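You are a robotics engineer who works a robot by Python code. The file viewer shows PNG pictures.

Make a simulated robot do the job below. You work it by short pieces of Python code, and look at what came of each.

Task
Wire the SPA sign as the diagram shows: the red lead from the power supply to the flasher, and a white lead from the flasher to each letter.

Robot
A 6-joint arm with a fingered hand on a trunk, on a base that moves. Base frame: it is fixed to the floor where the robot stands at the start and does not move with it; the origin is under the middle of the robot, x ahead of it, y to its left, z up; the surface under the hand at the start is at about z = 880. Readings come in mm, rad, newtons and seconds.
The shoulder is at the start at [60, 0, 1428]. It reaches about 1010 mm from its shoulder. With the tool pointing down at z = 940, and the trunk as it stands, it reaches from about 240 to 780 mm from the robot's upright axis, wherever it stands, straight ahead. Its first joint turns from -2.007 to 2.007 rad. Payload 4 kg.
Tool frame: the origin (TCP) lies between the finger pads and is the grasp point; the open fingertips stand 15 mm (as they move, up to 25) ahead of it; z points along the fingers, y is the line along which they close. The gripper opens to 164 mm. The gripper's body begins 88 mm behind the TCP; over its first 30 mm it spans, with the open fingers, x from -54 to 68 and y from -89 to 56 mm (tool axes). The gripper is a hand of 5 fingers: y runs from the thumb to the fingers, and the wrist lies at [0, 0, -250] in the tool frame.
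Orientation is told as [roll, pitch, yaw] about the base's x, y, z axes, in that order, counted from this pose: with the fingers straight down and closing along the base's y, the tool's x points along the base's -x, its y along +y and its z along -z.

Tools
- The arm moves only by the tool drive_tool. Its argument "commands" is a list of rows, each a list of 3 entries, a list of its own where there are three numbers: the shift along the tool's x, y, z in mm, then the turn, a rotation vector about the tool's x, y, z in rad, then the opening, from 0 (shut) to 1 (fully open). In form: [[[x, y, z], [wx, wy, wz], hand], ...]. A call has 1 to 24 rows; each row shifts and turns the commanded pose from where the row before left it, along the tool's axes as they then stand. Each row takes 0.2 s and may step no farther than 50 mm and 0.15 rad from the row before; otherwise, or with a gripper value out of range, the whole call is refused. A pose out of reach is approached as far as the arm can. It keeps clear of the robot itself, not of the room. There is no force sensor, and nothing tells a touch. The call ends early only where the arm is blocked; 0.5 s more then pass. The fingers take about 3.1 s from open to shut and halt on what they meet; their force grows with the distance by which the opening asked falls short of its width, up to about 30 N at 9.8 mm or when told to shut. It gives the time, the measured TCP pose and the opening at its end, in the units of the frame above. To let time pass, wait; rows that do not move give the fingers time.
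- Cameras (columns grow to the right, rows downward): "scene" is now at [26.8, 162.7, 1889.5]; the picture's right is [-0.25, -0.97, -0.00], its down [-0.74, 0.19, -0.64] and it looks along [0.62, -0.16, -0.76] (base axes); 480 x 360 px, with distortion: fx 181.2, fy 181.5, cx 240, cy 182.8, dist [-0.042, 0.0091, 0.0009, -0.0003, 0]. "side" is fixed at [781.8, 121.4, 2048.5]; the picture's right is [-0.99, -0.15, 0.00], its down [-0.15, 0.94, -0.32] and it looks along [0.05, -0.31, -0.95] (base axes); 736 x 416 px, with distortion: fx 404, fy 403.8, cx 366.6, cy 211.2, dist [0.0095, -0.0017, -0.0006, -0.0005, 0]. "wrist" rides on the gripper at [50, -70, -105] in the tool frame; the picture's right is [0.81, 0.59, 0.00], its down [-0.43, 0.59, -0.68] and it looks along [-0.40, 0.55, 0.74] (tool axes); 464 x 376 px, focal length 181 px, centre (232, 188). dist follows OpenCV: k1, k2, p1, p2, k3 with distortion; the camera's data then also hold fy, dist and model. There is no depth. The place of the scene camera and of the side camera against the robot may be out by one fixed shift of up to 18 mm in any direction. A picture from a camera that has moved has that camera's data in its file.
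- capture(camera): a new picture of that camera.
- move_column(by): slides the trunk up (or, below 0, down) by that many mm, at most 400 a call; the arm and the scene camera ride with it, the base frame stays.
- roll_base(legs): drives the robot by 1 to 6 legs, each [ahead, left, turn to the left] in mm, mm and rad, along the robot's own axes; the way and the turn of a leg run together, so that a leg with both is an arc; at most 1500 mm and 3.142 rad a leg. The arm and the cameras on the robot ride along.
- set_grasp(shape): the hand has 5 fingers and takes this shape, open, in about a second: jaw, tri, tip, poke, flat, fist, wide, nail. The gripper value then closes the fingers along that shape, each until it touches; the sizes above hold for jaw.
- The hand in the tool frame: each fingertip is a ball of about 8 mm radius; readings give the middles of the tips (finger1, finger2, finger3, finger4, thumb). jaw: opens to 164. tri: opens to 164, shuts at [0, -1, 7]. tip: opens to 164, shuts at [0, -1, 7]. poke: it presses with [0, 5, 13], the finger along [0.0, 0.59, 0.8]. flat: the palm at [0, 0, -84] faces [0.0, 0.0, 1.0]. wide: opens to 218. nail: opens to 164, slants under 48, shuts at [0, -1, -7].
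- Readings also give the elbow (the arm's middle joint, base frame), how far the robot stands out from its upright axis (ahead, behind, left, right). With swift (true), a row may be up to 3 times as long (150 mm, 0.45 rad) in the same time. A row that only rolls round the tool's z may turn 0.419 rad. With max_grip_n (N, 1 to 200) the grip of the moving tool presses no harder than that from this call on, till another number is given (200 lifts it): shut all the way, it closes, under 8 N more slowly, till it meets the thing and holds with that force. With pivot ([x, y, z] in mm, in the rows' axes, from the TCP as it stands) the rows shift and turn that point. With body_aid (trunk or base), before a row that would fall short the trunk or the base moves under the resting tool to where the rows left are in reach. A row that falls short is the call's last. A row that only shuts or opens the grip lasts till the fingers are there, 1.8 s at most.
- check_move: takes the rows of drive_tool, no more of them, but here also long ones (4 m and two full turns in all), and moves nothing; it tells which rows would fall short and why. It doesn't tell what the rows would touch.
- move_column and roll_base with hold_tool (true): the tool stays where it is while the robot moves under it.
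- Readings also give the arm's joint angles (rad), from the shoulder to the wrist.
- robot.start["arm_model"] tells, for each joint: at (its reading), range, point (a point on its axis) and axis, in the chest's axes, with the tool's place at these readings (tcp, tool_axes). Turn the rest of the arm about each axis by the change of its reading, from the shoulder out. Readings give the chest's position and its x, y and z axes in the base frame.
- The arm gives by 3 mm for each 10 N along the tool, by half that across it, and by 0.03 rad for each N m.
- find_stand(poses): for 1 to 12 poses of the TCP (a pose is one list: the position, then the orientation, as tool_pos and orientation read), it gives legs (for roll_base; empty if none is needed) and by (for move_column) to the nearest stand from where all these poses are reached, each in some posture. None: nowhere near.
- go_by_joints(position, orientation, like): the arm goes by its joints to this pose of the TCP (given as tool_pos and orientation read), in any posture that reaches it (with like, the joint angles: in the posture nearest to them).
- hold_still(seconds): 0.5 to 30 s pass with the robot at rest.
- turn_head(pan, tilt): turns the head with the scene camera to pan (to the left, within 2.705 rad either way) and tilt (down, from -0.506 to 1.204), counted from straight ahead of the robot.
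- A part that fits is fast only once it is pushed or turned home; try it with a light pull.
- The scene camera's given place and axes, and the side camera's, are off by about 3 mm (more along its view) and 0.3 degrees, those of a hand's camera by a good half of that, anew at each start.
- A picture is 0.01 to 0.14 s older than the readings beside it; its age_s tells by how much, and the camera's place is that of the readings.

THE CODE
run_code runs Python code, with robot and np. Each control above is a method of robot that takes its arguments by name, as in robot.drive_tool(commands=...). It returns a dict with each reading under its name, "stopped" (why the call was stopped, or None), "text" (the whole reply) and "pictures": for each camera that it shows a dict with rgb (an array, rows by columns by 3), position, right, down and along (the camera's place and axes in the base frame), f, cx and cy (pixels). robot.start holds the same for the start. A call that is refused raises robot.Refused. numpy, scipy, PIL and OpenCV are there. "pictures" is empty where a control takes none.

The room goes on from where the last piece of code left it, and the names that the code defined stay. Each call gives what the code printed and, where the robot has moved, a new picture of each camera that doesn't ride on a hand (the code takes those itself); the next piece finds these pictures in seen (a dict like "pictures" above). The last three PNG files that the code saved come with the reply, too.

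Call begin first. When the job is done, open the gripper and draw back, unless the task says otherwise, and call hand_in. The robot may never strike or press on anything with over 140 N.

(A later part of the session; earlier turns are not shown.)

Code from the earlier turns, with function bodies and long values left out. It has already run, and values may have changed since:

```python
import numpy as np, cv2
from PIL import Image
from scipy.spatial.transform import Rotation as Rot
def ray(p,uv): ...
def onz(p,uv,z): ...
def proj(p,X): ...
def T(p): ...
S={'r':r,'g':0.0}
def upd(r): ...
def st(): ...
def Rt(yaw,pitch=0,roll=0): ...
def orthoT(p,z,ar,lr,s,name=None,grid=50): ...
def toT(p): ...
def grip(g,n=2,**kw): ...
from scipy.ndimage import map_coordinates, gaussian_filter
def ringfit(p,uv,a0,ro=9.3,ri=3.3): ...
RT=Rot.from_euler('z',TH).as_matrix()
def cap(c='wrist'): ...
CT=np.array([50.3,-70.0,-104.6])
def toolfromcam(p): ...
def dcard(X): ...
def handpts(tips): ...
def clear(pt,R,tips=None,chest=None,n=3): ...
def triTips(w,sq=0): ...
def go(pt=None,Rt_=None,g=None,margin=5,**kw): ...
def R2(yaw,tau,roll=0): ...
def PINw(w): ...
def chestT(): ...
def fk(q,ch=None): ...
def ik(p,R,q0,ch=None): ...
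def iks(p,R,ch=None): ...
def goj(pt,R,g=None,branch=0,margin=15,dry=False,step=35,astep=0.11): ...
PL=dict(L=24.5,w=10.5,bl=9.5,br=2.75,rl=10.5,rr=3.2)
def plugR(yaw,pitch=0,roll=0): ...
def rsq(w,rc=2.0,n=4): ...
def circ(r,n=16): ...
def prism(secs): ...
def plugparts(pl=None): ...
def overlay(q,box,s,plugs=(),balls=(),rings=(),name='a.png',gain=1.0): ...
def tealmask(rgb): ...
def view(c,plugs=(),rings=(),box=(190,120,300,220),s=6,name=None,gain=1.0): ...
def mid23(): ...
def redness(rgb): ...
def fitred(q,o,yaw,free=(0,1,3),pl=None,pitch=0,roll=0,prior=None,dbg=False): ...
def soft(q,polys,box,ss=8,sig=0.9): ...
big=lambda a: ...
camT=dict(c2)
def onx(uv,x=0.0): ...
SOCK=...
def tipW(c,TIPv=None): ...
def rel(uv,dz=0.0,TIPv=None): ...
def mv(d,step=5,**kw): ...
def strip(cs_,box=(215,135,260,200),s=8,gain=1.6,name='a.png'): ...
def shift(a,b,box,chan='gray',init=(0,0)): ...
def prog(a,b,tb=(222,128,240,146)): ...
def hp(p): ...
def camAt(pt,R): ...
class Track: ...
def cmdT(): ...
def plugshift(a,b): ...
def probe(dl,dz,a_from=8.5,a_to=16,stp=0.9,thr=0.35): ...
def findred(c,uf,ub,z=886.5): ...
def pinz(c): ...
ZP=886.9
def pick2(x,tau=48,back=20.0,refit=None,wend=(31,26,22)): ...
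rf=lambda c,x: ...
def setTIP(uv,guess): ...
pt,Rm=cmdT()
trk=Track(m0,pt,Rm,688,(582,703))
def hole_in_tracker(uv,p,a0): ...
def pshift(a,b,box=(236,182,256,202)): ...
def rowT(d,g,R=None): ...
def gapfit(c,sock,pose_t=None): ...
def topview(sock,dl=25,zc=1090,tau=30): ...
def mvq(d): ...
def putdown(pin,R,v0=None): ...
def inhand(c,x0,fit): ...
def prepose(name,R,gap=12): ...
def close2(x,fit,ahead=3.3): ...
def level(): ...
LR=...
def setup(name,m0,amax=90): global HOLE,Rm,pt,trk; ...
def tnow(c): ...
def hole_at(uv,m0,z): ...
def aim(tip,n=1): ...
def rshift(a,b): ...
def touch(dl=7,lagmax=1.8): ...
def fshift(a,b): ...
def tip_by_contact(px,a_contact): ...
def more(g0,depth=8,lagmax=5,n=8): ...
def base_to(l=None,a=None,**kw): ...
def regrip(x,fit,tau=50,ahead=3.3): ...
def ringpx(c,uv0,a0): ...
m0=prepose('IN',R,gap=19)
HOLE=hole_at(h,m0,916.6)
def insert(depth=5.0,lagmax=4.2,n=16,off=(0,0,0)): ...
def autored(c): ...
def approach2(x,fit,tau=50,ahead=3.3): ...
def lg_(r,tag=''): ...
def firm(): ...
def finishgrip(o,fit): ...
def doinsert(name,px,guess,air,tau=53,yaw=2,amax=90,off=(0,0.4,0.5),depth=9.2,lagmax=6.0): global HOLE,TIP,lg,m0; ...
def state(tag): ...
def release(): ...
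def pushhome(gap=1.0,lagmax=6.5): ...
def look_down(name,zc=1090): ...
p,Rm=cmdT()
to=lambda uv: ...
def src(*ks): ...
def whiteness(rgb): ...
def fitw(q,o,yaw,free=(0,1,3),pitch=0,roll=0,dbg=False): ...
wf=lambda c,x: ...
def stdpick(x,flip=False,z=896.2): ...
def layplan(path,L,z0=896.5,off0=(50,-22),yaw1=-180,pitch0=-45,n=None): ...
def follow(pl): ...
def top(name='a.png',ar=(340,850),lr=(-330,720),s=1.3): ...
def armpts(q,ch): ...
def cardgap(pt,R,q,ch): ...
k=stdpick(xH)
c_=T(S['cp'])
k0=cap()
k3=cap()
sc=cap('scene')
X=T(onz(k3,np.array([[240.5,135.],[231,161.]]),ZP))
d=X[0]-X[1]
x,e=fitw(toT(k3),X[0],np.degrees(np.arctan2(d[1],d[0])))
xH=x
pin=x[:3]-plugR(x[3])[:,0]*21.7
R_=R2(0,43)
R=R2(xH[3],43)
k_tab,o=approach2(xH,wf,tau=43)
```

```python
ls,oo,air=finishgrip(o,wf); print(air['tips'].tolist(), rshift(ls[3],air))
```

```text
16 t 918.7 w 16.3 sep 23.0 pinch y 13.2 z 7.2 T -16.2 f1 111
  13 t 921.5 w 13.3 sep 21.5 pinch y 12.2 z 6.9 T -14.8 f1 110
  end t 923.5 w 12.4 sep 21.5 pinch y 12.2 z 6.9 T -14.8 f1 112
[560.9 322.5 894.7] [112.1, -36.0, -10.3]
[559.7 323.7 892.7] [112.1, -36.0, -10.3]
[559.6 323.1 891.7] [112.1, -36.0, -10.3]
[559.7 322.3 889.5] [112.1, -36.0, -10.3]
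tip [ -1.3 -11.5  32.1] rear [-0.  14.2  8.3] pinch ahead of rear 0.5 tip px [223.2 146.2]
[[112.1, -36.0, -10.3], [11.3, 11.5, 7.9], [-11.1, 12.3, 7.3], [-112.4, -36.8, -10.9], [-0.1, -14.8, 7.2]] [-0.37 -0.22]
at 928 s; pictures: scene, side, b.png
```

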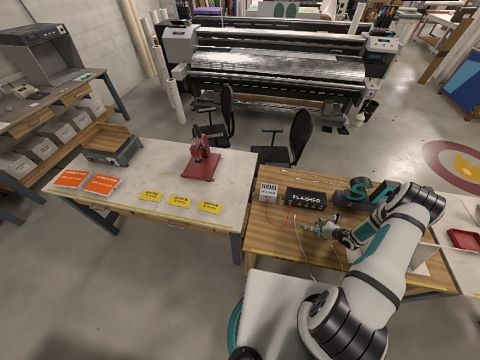

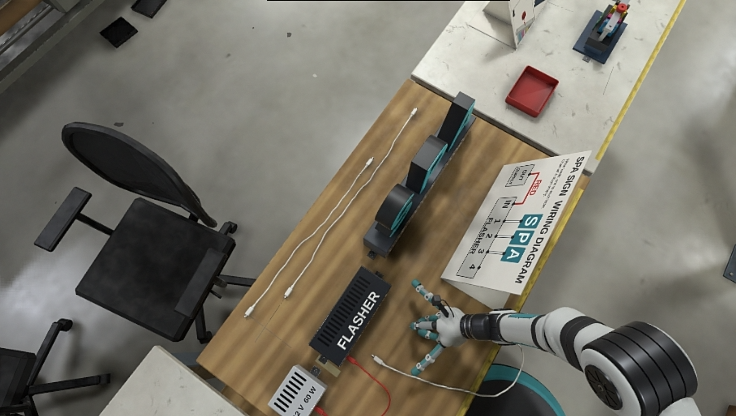

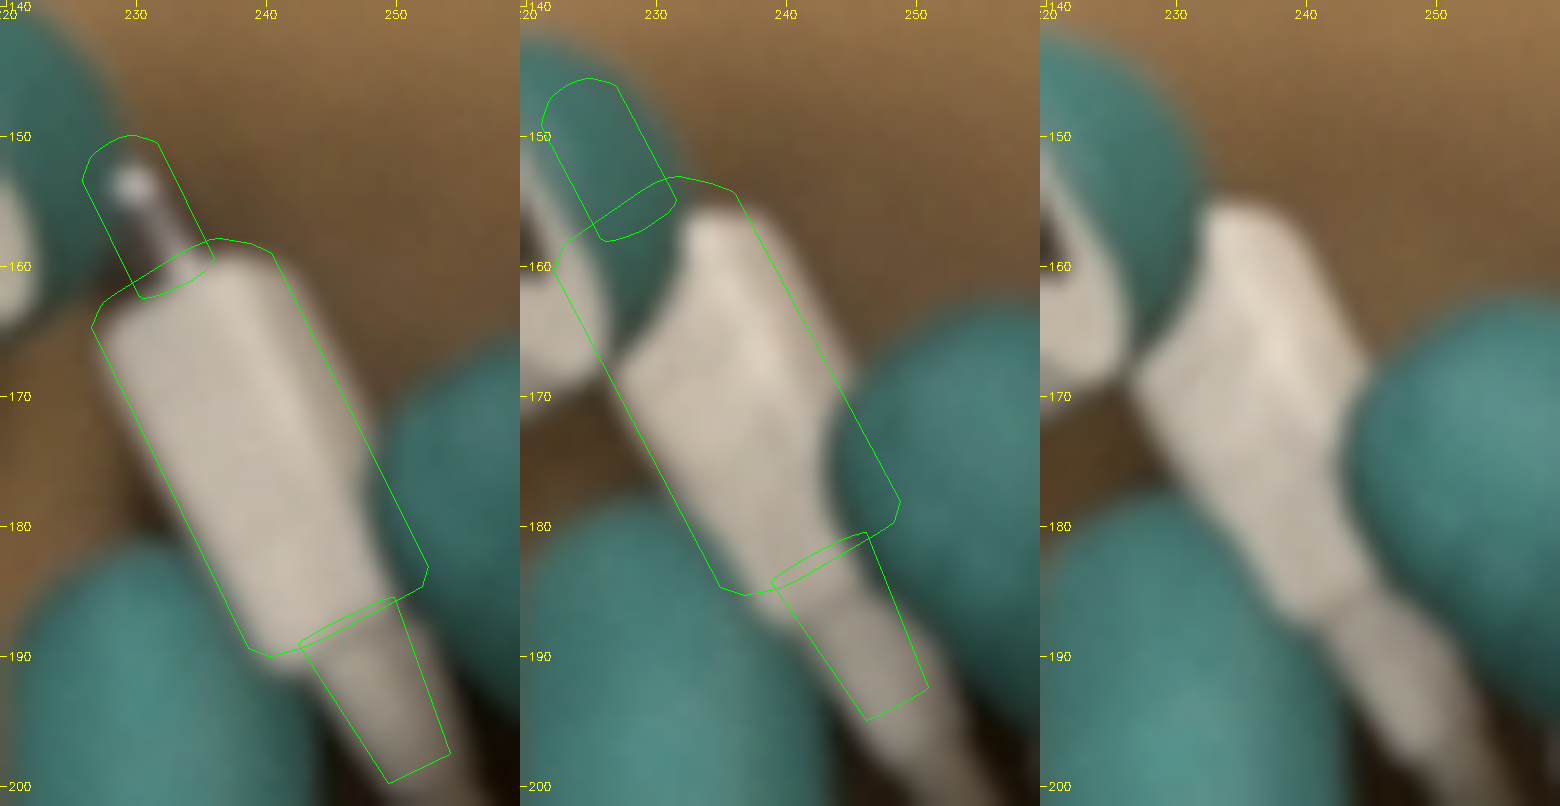

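```python
def fingermask(c,grow=0.8):
    m=np.zeros((376,464),'u1'); H,nm=handpts(c['tips'])
    for pre in ('T',):
        P=H[[i for i,n_ in enumerate(nm) if n_.startswith(pre)]][:8]
        for a_,b_ in zip(P,P[1:]):
            pts=[]
            for b in (a_,b_):
                v=b[:3]-CT; v/=np.linalg.norm(v); e1=np.cross(v,[0,0,1.]);e1/=np.linalg.norm(e1);e2=np.cross(v,e1); cc=circ(b[3]+grow,24); pts.append(proj(camT,b[:3]+cc[:,:1]*e1+cc[:,1:]*e2))
            cv2.fillConvexPoly(m,cv2.convexHull(np.round(np.vstack(pts)*16).astype(np.int32)),1,cv2.LINE_8,4)
    a=c['rgb'].astype(float)
    return (m>0)|(cv2.dilate(((a[...,1]-a[...,0])>3).astype('u1'),np.ones((3,3),'u1'))>0)
def faces(x):
    Rp=plugR(*x[3:]); h=PL['w']/2; L=PL['L']; P=plugparts()
    top=prism([(-0.5,np.array([[-h+1.2,h],[h-1.2,h]])),(-L+0.5,np.array([[-h+1.2,h],[h-1.2,h]]))])
    return [x[:3]+p@Rp.T for p in (P[0],top,P[1],P[2],prism([(-34,circ(2)),(-44,circ(2))]))]
def fitp(c,x0,free=(0,1,3),q=None,dbg=False,its=10,prior=None):
    q=toT(c) if q is None else q; x0=np.array(x0,float); free=list(free); fm=fingermask(c)
    uv=proj(q,np.vstack(faces(x0)[:3])); box=[int(uv[:,0].min()-7),int(uv[:,1].min()-7),int(uv[:,0].max()+8),int(uv[:,1].max()+8)]
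    sub=c['rgb'][box[1]:box[3],box[0]:box[2]].astype(float); ok0=~fm[box[1]:box[3],box[0]:box[2]]
    V,U=np.mgrid[0:sub.shape[0],0:sub.shape[1]]; U=(U-U.mean())/20; V=(V-V.mean())/20
    y=np.zeros(len(free)); h=np.array([.3,.3,.5,1.0,2,3])[free]
    for it in range(its):
        x=x0.copy(); x[free]+=y; F=faces(x); near=soft(q,F[:3],box,sig=1.8)>0.03
        ok=ok0&near&~((soft(q,[F[3]],box,sig=1.2)>0.1)&(soft(q,[F[0]],box,sig=0.6)<0.5))&~(soft(q,[F[4]],box,sig=1.2)>0.1)
        def f(y,full=False):
            x=x0.copy(); x[free]+=y; F=faces(x); B=soft(q,[F[0]],box,sig=.8); Tp=soft(q,[F[1]],box,sig=1.0); A_=soft(q,[F[0],F[2]],box,sig=.8); G=1-A_
            M=np.stack([B,B*U,B*V,Tp,Tp*V,A_-B,G,G*U,G*V,G*U*V,G*V*V],-1); k=np.linalg.solve(M[ok].T@M[ok]+1e-3*np.eye(11),M[ok].T@sub[ok])
            if full: return M@k
            r=(M[ok]@k-sub[ok])@np.array([[.3,.6,-.5],[.3,.0,.0],[.3,-.1,1.]]); r=r.ravel()/10
            return r if prior is None else np.r_[r,prior(x)]
        r0=f(y); J=np.array([(f(y+h*e)-f(y-h*e))/(2*h@e) for e in np.eye(len(y))]).T
        y=y-np.linalg.solve(J.T@J+1e-4*np.eye(len(y)),J.T@r0)*(1.0 if it<its-3 else 0.6)
    x=x0.copy(); x[free]+=y
    if dbg: return x,np.hstack([sub,f(y,True)*ok[...,None]]).clip(0,255).astype('u1'),np.sqrt((f(y)**2).mean())
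    return x
ims=[];dd=[]
for c_,x_ in ((k_tab,o['x']),(ls[3],oo['x'])):
    x_,im,e=fitp(c_,x_,dbg=True,its=14); print(np.round(x_,1),e); ims.append(view(c_,[(x_[:3],plugR(*x_[3:]))],box=(220,140,260,202),s=13,gain=1.2)); dd.append(cv2.resize(im,(700,450),interpolation=0))
    inhand(c_,x_,lambda c,x:x)
Image.fromarray(np.hstack(ims)).save('a.png'); Image.fromarray(np.vstack(dd)).save('b.png')
```

```text
[576.2 332.7 886.9  31.1   0.    0. ] 0.4739757986999426
tip [ 0.1 -5.5 29.4] rear [ 0.3 20.2  5.6] pinch ahead of rear 4.3 tip px [228.8 152. ]
[578.4 333.4 886.9  31.1   0.    0. ] 0.4199931999065282
tip [ 0.  -9.3 30.1] rear [ 0.1 16.3  6.3] pinch ahead of rear 3.5 tip px [225.9 148.4]
at 928 s; pictures: a.png, b.png
```

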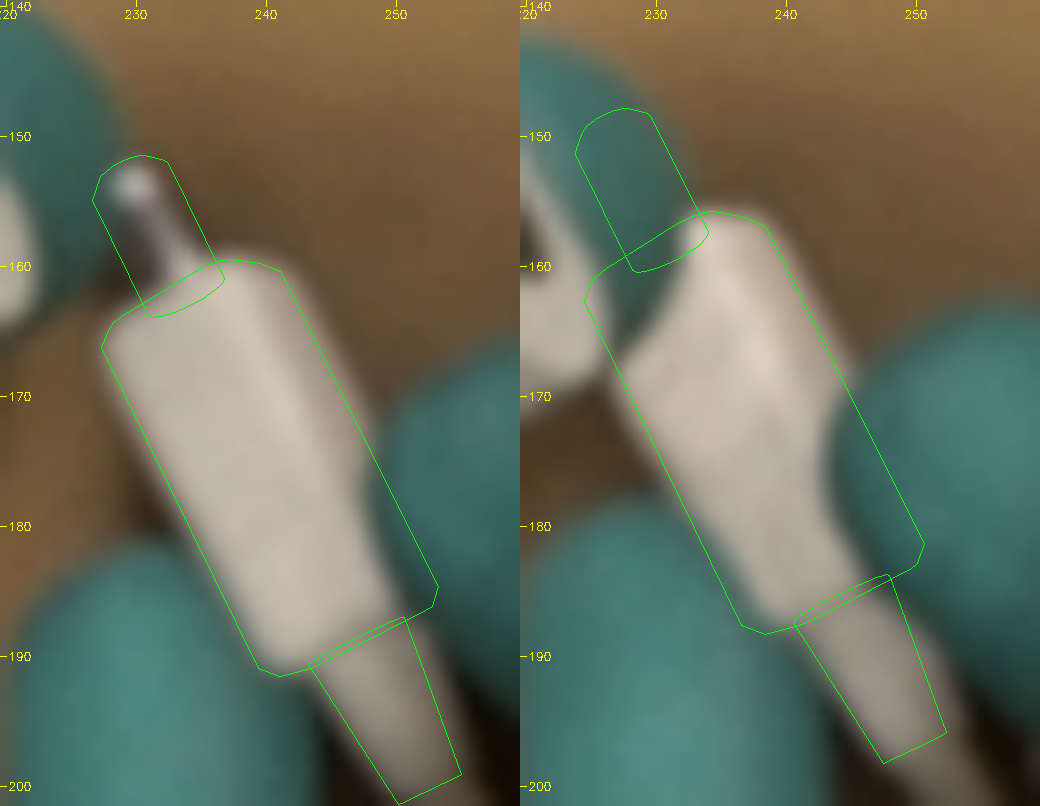

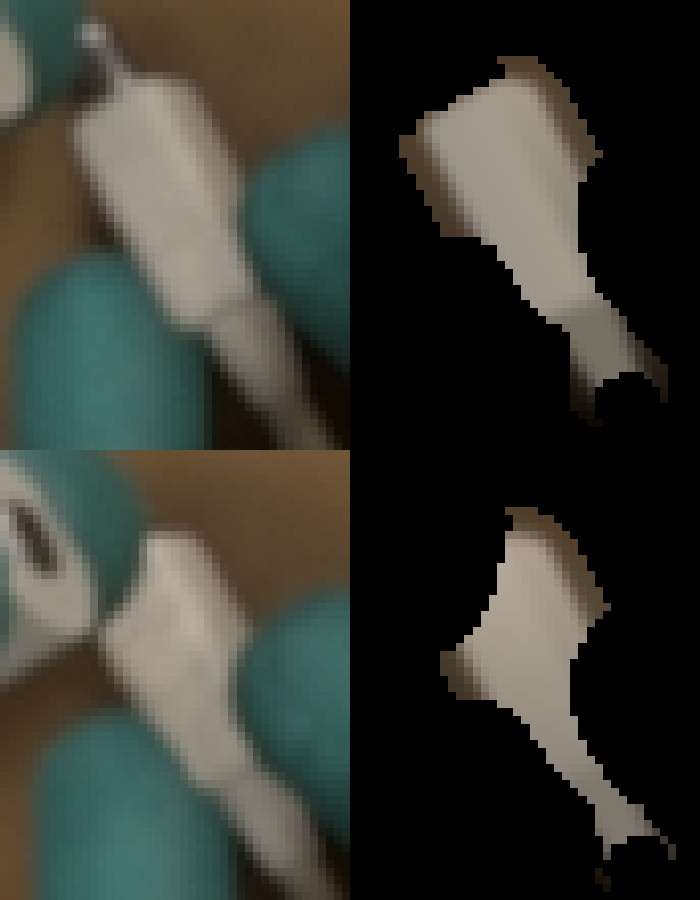

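```python
wf=lambda c,x: fitp(c,fitw(toT(c),[x[0],x[1],ZP],x[3])[0] if False else [x[0],x[1],ZP,x[3],0,0],its=12)
TIP=setTIP((225.5,148.2),np.array([0,-9.3,30.1])); print(TIP); TIP0=TIP.copy(); px0=(225.5,148.2)
R=R2(0,44.5)
go(np.array([610,320,935])-R2(20,44)@TIP,R2(20,44),step=12)
go(np.array([655,260,975])-R@TIP,R,step=12)
base_to(l=400,a=40,hold_tool=True)
go(np.array([700,225,980])-R@TIP,R,step=12); go(np.array([725,225,980])-R@TIP,R,step=12); c=cap(); print(rshift(air,c),c['tips'][0]); st()
for l_ in (122,-47,-217): print(clear(np.array([725,l_,980])-R@TIP,R,chest=(40,l_+175,1428)))
top(); strip([air,c],box=(205,135,275,205),s=8,gain=1.2,name='b.png')
```

```text
[-0.20126637 -9.65739151 30.18459223]
chest(table) [  39.8  398.8 1427.3] heading 0.4
t 933.6 TCP(table) [625.9 259.1 990.4] rpy(table,deg) [-44.2  -0.1  90.1] w 12.5 q [0.389, 1.044, 0.0, 2.061, 2.74, 0.74, 0.024]
[-1.04 -0.65] [112.1 -36.  -10.3]
t 936.7 TCP(table) [696.4 223.6 994.5] rpy(table,deg) [-44.8   0.2  90. ] w 12.2 q [0.401, 1.084, 0.0, 1.84, 2.632, 0.586, 0.145]
[(25.5, 'card', 'wrist'), (36.6, 'letters', 'f1tip'), (45.9, 'signbase', 'Ttip')]
[(25.5, 'card', 'wrist'), (36.4, 'letters', 'f4tip'), (45.9, 'signbase', 'Ttip')]
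[(25.5, 'card', 'wrist'), (36.4, 'letters', 'f4tip'), (45.9, 'signbase', 'Ttip')]
at 937 s; pictures: scene, side, a.png, b.png
```

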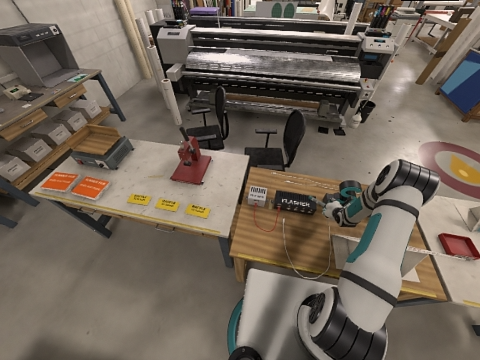

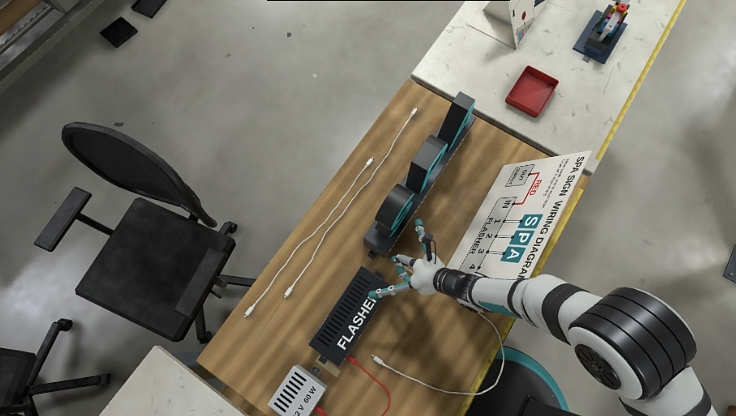

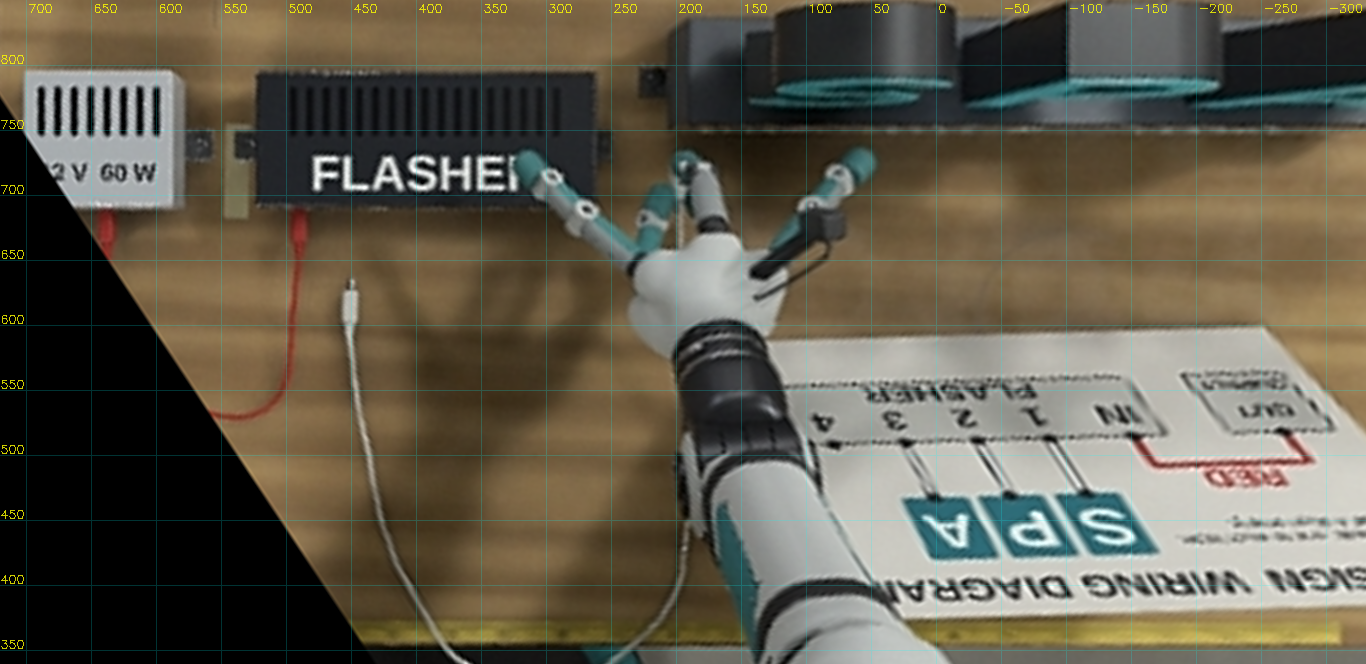

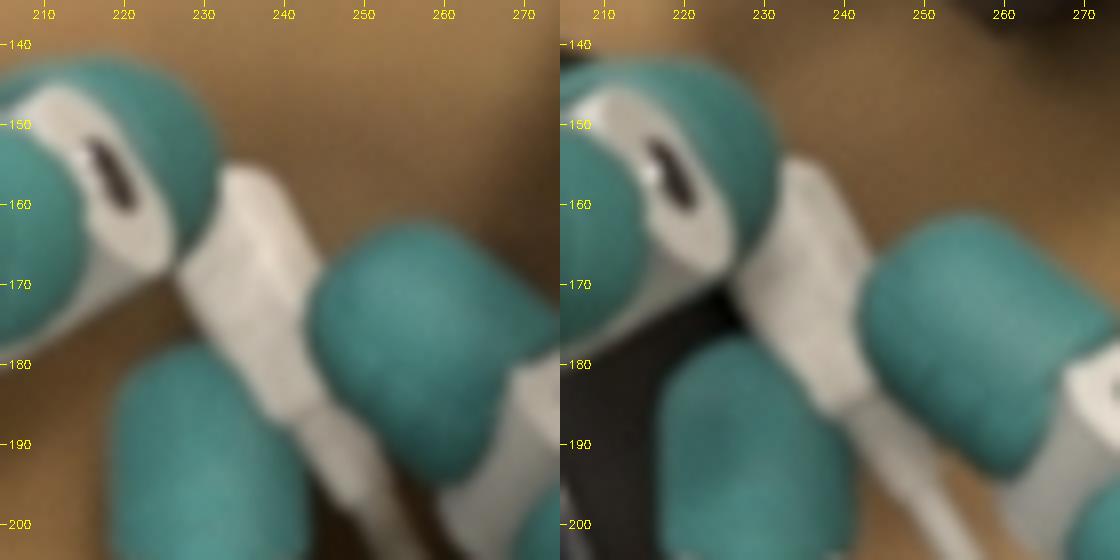

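```python
base_to(l=170,a=42); c=cap(); print(rshift(air,c),c['tips'][0],tipW(c)); top(); strip([air,c],box=(205,135,275,205),s=8,gain=1.2,name='b.png')
```

```text
chest(table) [  43.7  165.5 1428.8] heading 0.4
t 939.1 TCP(table) [698.9 -10.  994. ] rpy(table,deg) [-44.8   0.2  90. ] w 12.3 q [0.403, 1.084, 0.0, 1.84, 2.632, 0.586, 0.145]
[-0.56 -0.56] [112.1 -36.  -10.3] [727.   -9.2 979.2]
at 939 s; pictures: scene, side, a.png, b.png
```

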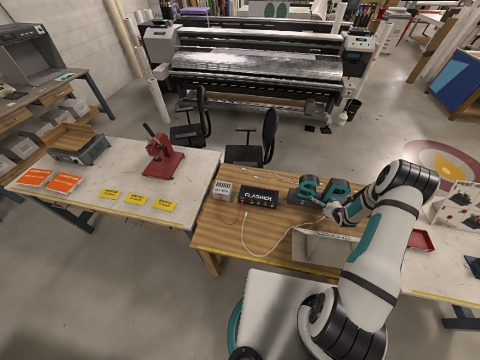

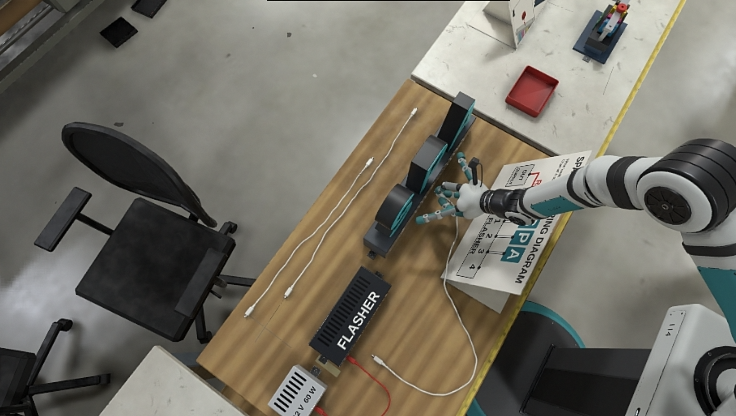

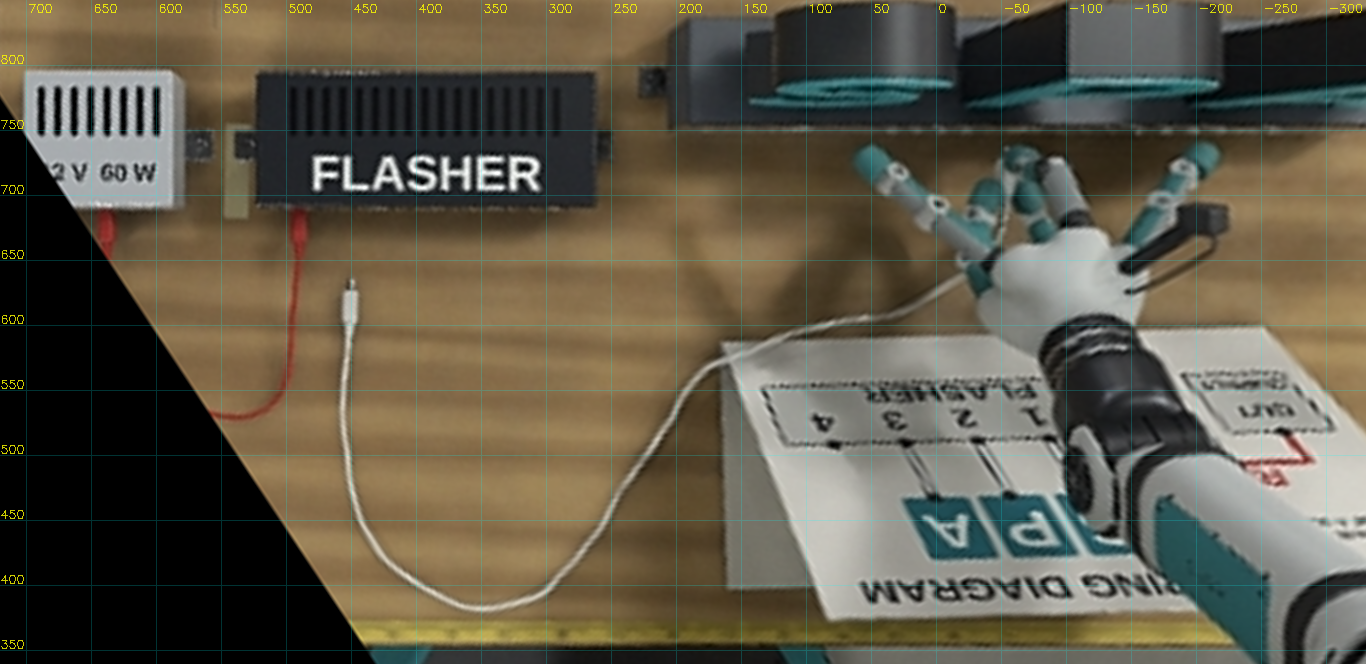

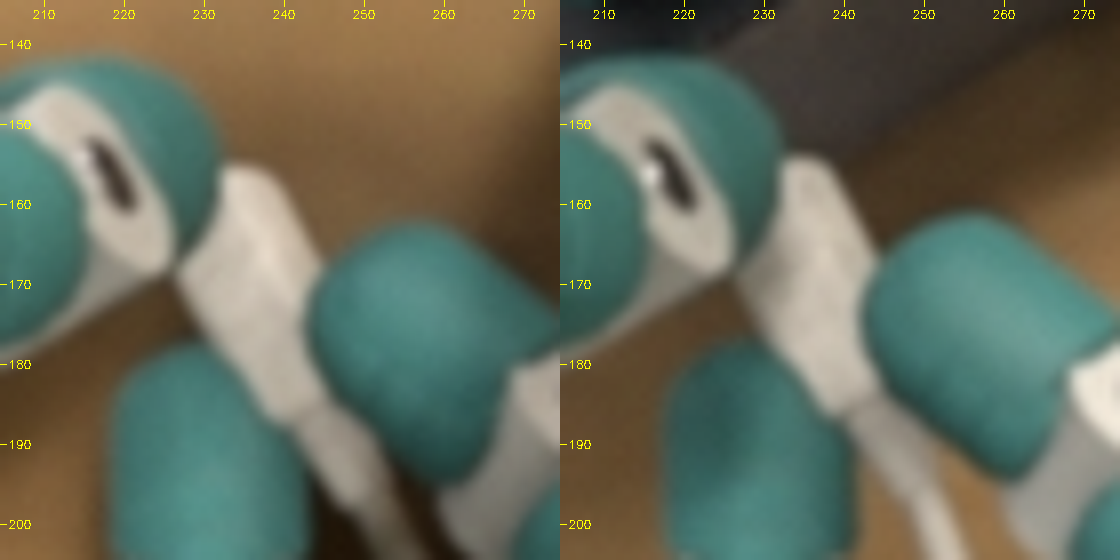

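```python
base_to(l=-50,a=45)
go(np.array([727,-250,975])-R@TIP,R,step=10); go(np.array([729,-217,965])-R@TIP,R,step=10); upd(robot.hold_still(seconds=0.5)); c=cap(); print(rshift(air,c),c['tips'][0],tipW(c)); st()
top(); view(c,rings=[SOCK['A']],box=(140,20,330,210),s=5,gain=1.5,name='b.png'); cA1=c
q=np.array(S['r']['joint angles'])
for g_,dz in ((12,0),(8,0),(4,0),(-6,0)):
    pt_=SOCK['A']+[-g_,0,dz]-R@TIP; qq,_=ik(pt_,R,q); print(g_,cardgap(pt_,R,qq,chestT()),clear(pt_,R,n=2),qq.round(2))
```

```text
chest(table) [  46.1  -46.5 1428.1] heading 0.3
t 941.4 TCP(table) [ 701.3 -224.8  995.2] rpy(table,deg) [-44.7   0.3  90. ] w 12.1 q [0.403, 1.084, 0.0, 1.84, 2.632, 0.586, 0.145]
[-0.94 -0.5 ] [112.1 -36.  -10.3] [ 728.  -215.   964.4]
t 944.5 TCP(table) [ 700.  -214.8  978.5] rpy(table,deg) [-44.6  -0.1  90. ] w 12.7 q [0.387, 1.121, 0.0, 1.82, 2.656, 0.599, 0.134]
12 [10.6 15.9 20.6] [(0.8, 'card', 'wrist'), (15.1, 'signbase', 'f4tip')] [0.39 1.25 0.   1.71 2.67 0.62 0.12]
8 [13.9 19.5 23.7] [(4.3, 'card', 'wrist'), (11.6, 'signbase', 'f4tip')] [0.39 1.26 0.   1.7  2.67 0.61 0.12]
4 [17.2 23.  26.9] [(7.8, 'card', 'wrist'), (8.1, 'signbase', 'Ttip')] [0.38 1.26 0.   1.69 2.67 0.6  0.13]
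-6 [25.5 31.8 34.8] [(-1.9, 'signbase', 'Ttip'), (12.1, 'letters', 'f4tip')] [0.37 1.27 0.   1.66 2.66 0.58 0.14]
at 944 s; pictures: scene, side, a.png, b.png
```

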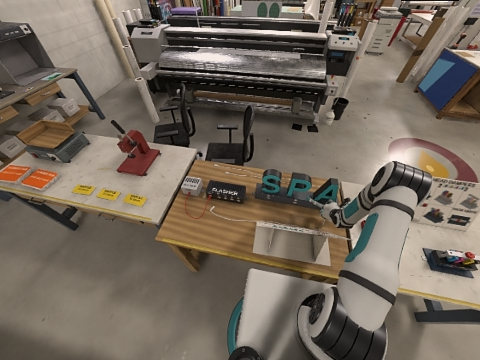

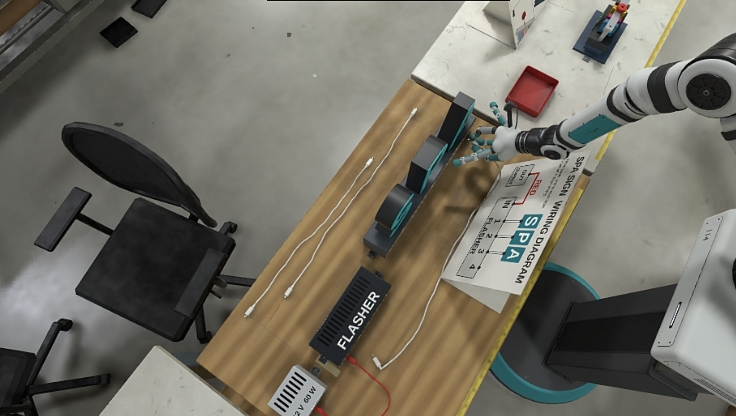

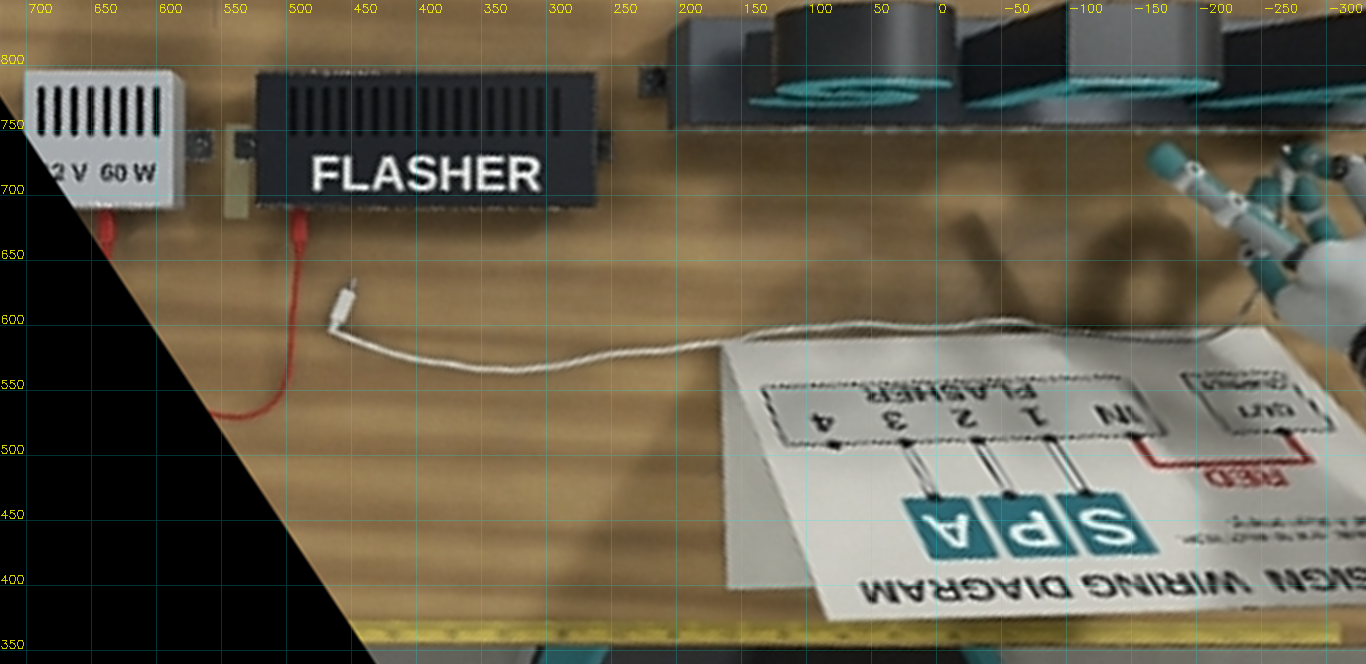

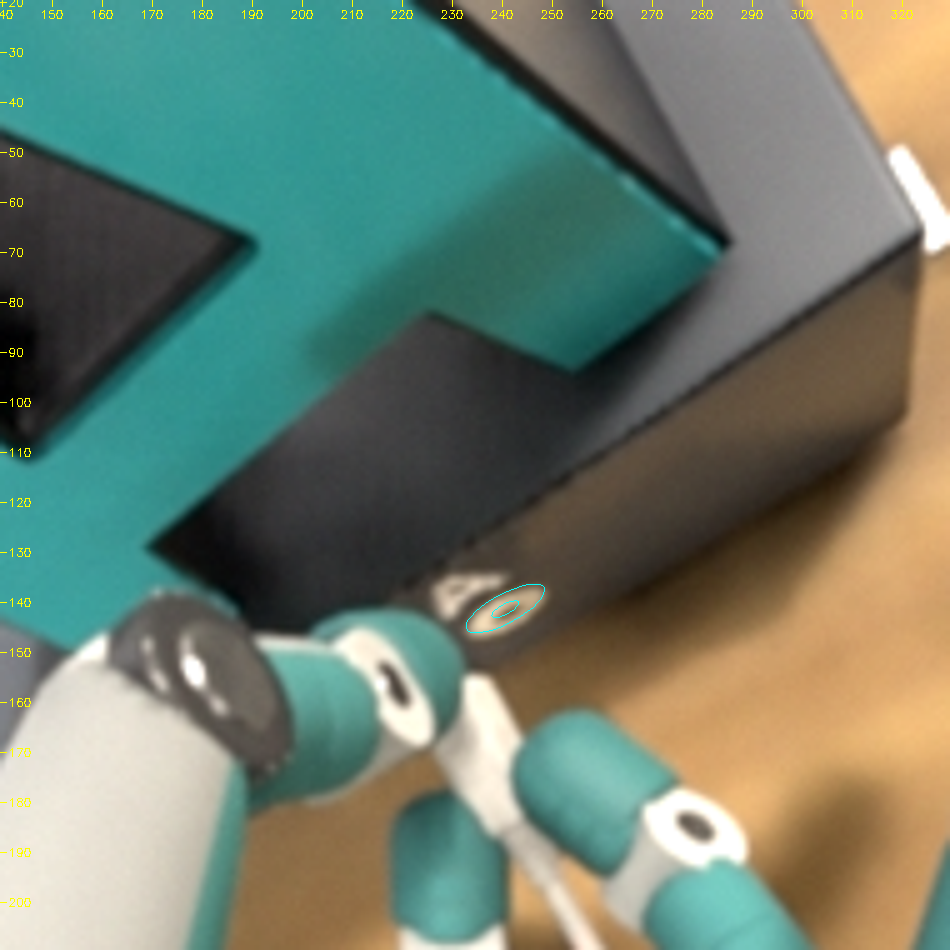

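```python
class Track2(Track):
    def __init__(s,c,pt,R,a0,lr,amax=12,al=760):
        Track.__init__(s,c,pt,R,a0,lr,amax); q=camAt(s.pt,R); H=hp(c); gy,gx=np.gradient(H); G=gaussian_filter(np.hypot(gx,gy),1.5)
        V,U=np.mgrid[8:135,110:345]; uv=np.c_[U.ravel(),V.ravel()].astype(float); d=ray(q,uv); o=q['position']; X=o+d*((al-o[0])/d[:,:1])
        a=c['rgb'].astype(float); tl=cv2.dilate(((a[...,1]-a[...,0])>25).astype('u1'),np.ones((5,5),'u1'))[V,U].ravel()>0
        m=(d[:,0]>0)&(X[:,2]>954)&(X[:,2]<1120)&tl&(s.free[V,U].ravel()>0)&(G[V,U].ravel()>0.02)
        idx=np.nonzero(m)[0][::2]; s.n0=len(s.X); s.X=np.vstack([s.X,X[idx]]); s.t=np.r_[s.t,H[V,U].ravel()[idx]]
def preL(name,R,d=(-12,8,3)):
    global trk,pt,Rm,HOLE,m0
    sk=SOCK[name]; p1=sk+np.array(d,float)-R@TIP; qq,_=ik(p1,R,S['r']['joint angles']); g=cardgap(p1,R,qq,chestT()); print('card gap',g); assert g.min()>6
    go(p1+[0,0,15],R,step=8,margin=None); go(p1,R,step=5,margin=None); upd(robot.hold_still(seconds=0.7)); m0=cap(); pt,Rm=cmdT()
    pm=(T(toolfromcam(m0)[0])+T(m0['tp'])+pt)/3; trk=Track2(m0,pm,Rm,sk[0],LR[name]); S['off']=pm-pt
    h,C,rr=ringfit(m0,proj(toT(m0),sk),sk[0]); HOLE=hole_at(h,m0,916.6); q=camAt(pm,Rm); dd=ray(q,h); HP=q['position']+dd*((sk[0]-q['position'][0])/dd[0])
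    print('ring px',np.round(h,1),rr.round(1),'HOLE at z',np.round(HOLE,1),'on plane',np.round(HP,1),'n',trk.n0,len(trk.X),'plug shift',rshift(air,m0),m0['tips'].tolist())
    im=overlay(dict(q,rgb=m0['rgb']),(130,20,340,210),5,(),(),[HOLE],None,1.5)
    for u in proj(q,trk.X): cv2.circle(im,(int((u[0]+.5-130)*5),int((u[1]+.5-20)*5)),0,(255,0,0),-1)
    Image.fromarray(im).save('a.png'); overlay(dict(q,rgb=m0['rgb']),(205,115,275,205),10,(),(),[HOLE],'b.png',1.5)
preL('A',R)
```

```text
card gap [12.4 17.4 22.1]
ring px [230.1 131.4] [9.5 3.6] HOLE at z [ 742.4 -218.1  916.6] on plane [ 743.3 -217.5  914.6] n 4514 5555 plug shift [-0.88 -0.52] [[112.1, -36.0, -10.3], [10.1, 11.1, 6.6], [-11.0, 11.1, 7.4], [-112.4, -36.8, -10.9], [-0.1, -14.8, 7.2]]
at 948 s; pictures: scene, side, a.png, b.png
```

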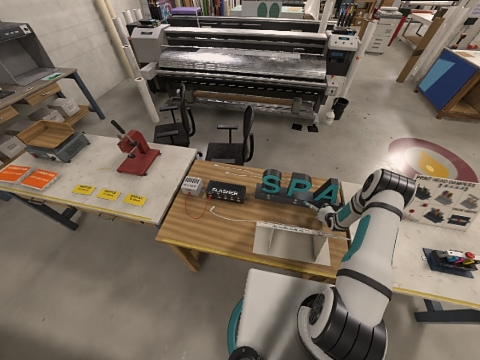

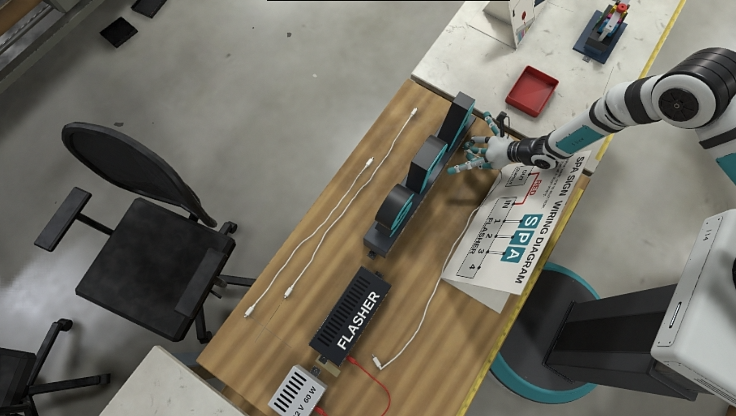

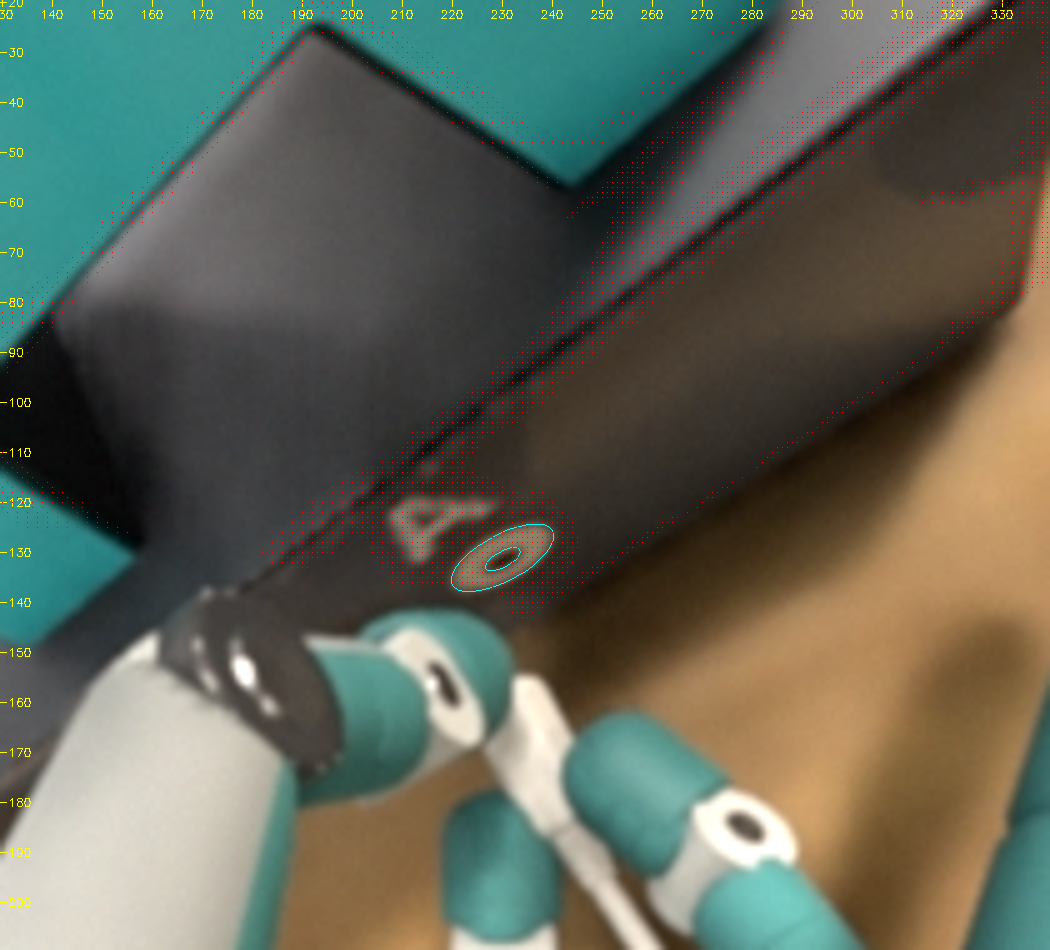

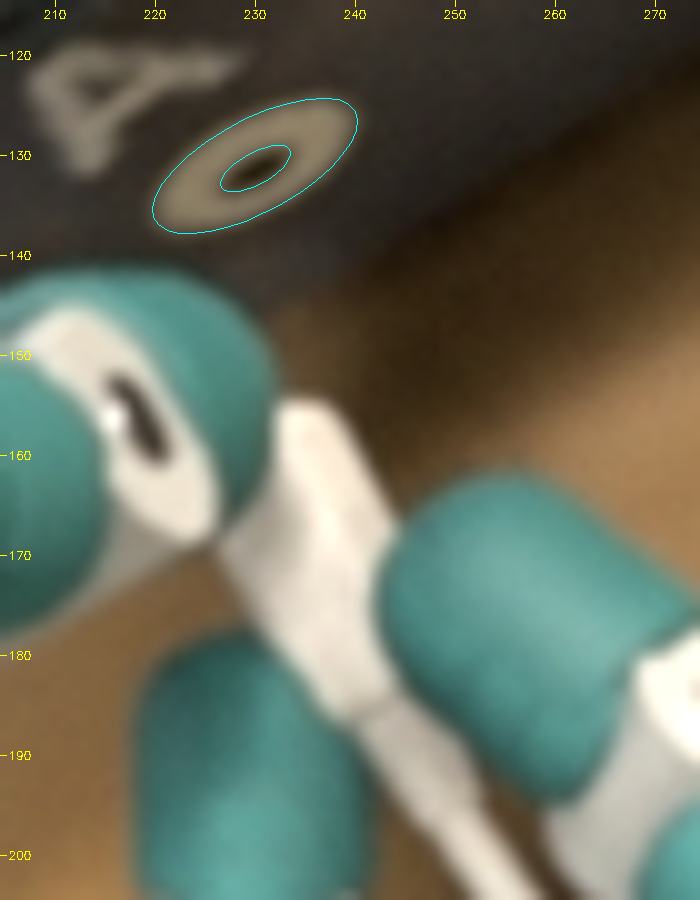

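```python
TIP=setTIP((224.7,147.5),np.array([-0.6,-10.3,30.0])); print(TIP)
lg=insert(depth=9.2,lagmax=6.0,n=22,off=(0,0,0.5))
strip([lg[0],lg[len(lg)//2]]+lg[-2:],box=(210,128,258,195),s=8,gain=1.4)
```

```text
[ -0.35153813 -10.56824099  30.21160648]
start [-4.42  0.38  0.75]
[-3.43  0.38  0.68] lag 0.1 [-0.03 -0.02] 112.1
[-3.46  0.43  0.62] lag 1.2 [-0.03 -0.02] 112.1
[-1.52  0.65  1.67] lag 0.2 [ 0.06 -0.02] 112.1
[-0.54  0.61  1.51] lag 0.2 [ 0.06 -0.01] 112.1
[0.9  0.18 1.28] lag -0.2 [0.09 0.03] 112.1
[0.99 0.14 1.24] lag 0.7 [0.14 0.12] 112.1
[1.44 0.21 0.8 ] lag 1.3 [0.35 0.53] 112.1
[1.38 0.21 0.93] lag 2.3 [0.33 0.49] 112.1
[1.86 0.46 0.15] lag 2.8 [0.56 0.62] 112.1
[ 2.12  0.21 -0.13] lag 3.6 [0.8  0.87] 112.1
[ 6.38 -2.73  4.15] lag 0.3 [0.79 0.84] 112.1
[ 6.44 -2.52  4.99] lag 1.3 [1.5  0.92] 112.1
[12.96  1.04 -3.05] lag -4.2 [1.54 0.92] 112.1
at 955 s; pictures: scene, side, a.png
```

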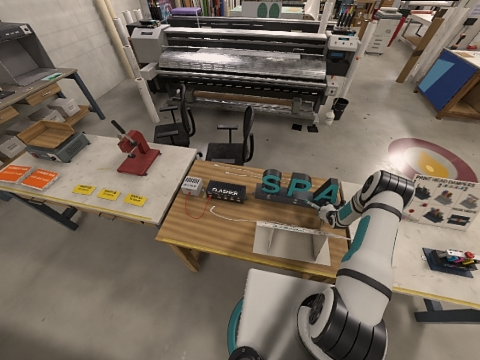

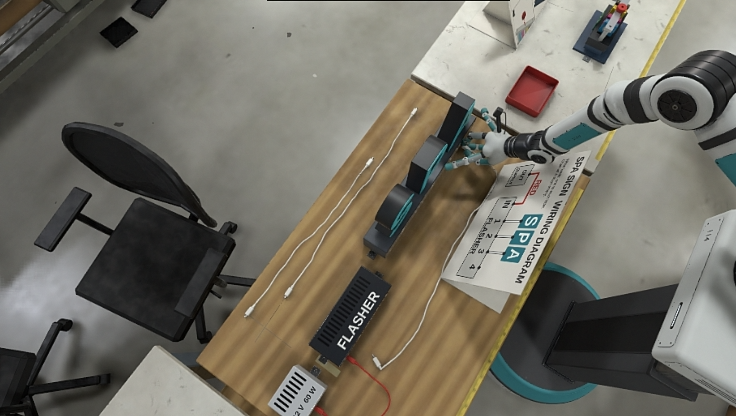

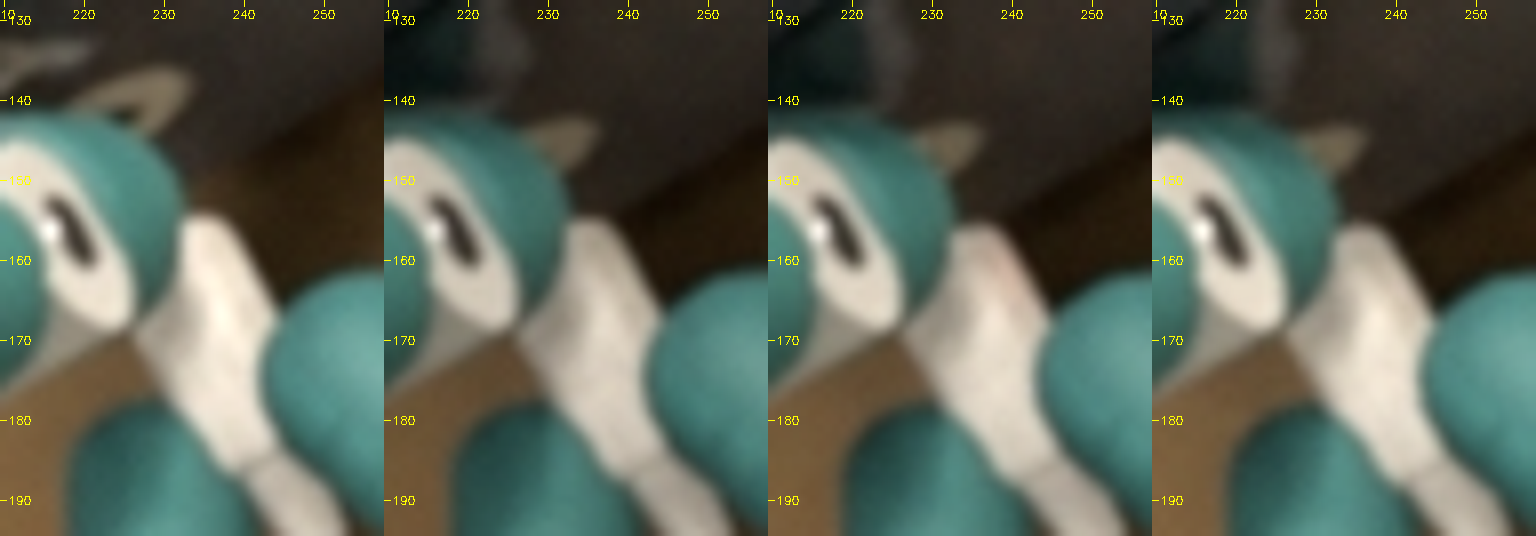

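```python
mvq([-5,0,0]); mvq([-5,0,0]); mvq([-4,0,0]); b0=cap(); print(rshift(lg[0],b0),shift(lg[0],b0,(233,151,244,166)),b0['tips'].tolist())
def tnow(c):
    g=(T(toolfromcam(c)[0])+T(c['tp']))/2+S.get('roff',0); return trk(c,g)
for c_ in lg[4:]+[b0]:
    t=tnow(c_); print(np.round(t+Rm@TIP-HOLE,2),'read',np.round(tipW(c_)-HOLE,1),rshift(lg[0],c_),shift(lg[0],c_,(233,151,244,166)),np.degrees(Rot.from_matrix(RT.T@toolfromcam(c_)[1]@Rm.T).as_rotvec()).round(2))
t=tnow(lg[-1]); q=camAt(t,Rm); overlay(dict(q,rgb=lg[-1]['rgb']),(205,125,265,195),12,[(t+Rm@TIP-[10,0,0],plugR(0,1.5))],(),[HOLE],'a.png',1.6);
```

```text
[ 0.16 -0.21] [0.18 0.02] [[112.1, -36.0, -10.3], [11.1, 9.8, 7.3], [-10.7, 10.9, 6.7], [-112.4, -36.8, -10.9], [-0.1, -14.8, 7.2]]
[-0.55  0.61  1.53] read [-0.8  1.5  1.5] [ 0.06 -0.01] [0.03 0.02] [ 0.16 -0.08 -0.05]
[0.89 0.19 1.31] read [0.8 1.1 0.8] [0.09 0.03] [0.08 0.15] [ 0.03 -0.05  0.02]
[0.9  0.16 1.41] read [1.  1.  0.7] [0.14 0.12] [0.1  0.19] [ 0.04 -0.01  0.01]
[1.28 0.26 1.12] read [1.2 1.2 1.2] [0.35 0.53] [0.23 0.43] [ 0.17 -0.    0.  ]
[1.25 0.25 1.2 ] read [1.3 1.2 1.1] [0.33 0.49] [0.25 0.47] [ 0.16  0.03 -0.01]
[1.55 0.58 0.78] read [1.3 1.9 1. ] [0.56 0.62] [0.51 0.59] [ 0.09  0.19 -0.14]
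[1.73 0.34 0.68] read [1.6 1.7 0.6] [0.8  0.87] [0.59 1.06] [ 0.1   0.31 -0.13]
[1.83 0.42 0.46] read [2.  2.2 0.3] [0.79 0.84] [0.62 1.07] [ 0.12  0.28 -0.08]
[2.28 0.35 0.21] read [2.6 1.2 0.1] [1.5  0.92] [1.05 1.28] [ 0.13  0.36 -0.08]
[2.43 0.02 0.3 ] read [2.7 0.5 0. ] [1.54 0.92] [0.94 1.3 ] [ 0.1   0.38 -0.03]
[-5.2   0.56  0.52] read [-5.3  0.7  0.6] [ 0.16 -0.21] [0.18 0.02] [ 0.14 -0.13  0.02]
at 957 s; pictures: scene, side, a.png
```

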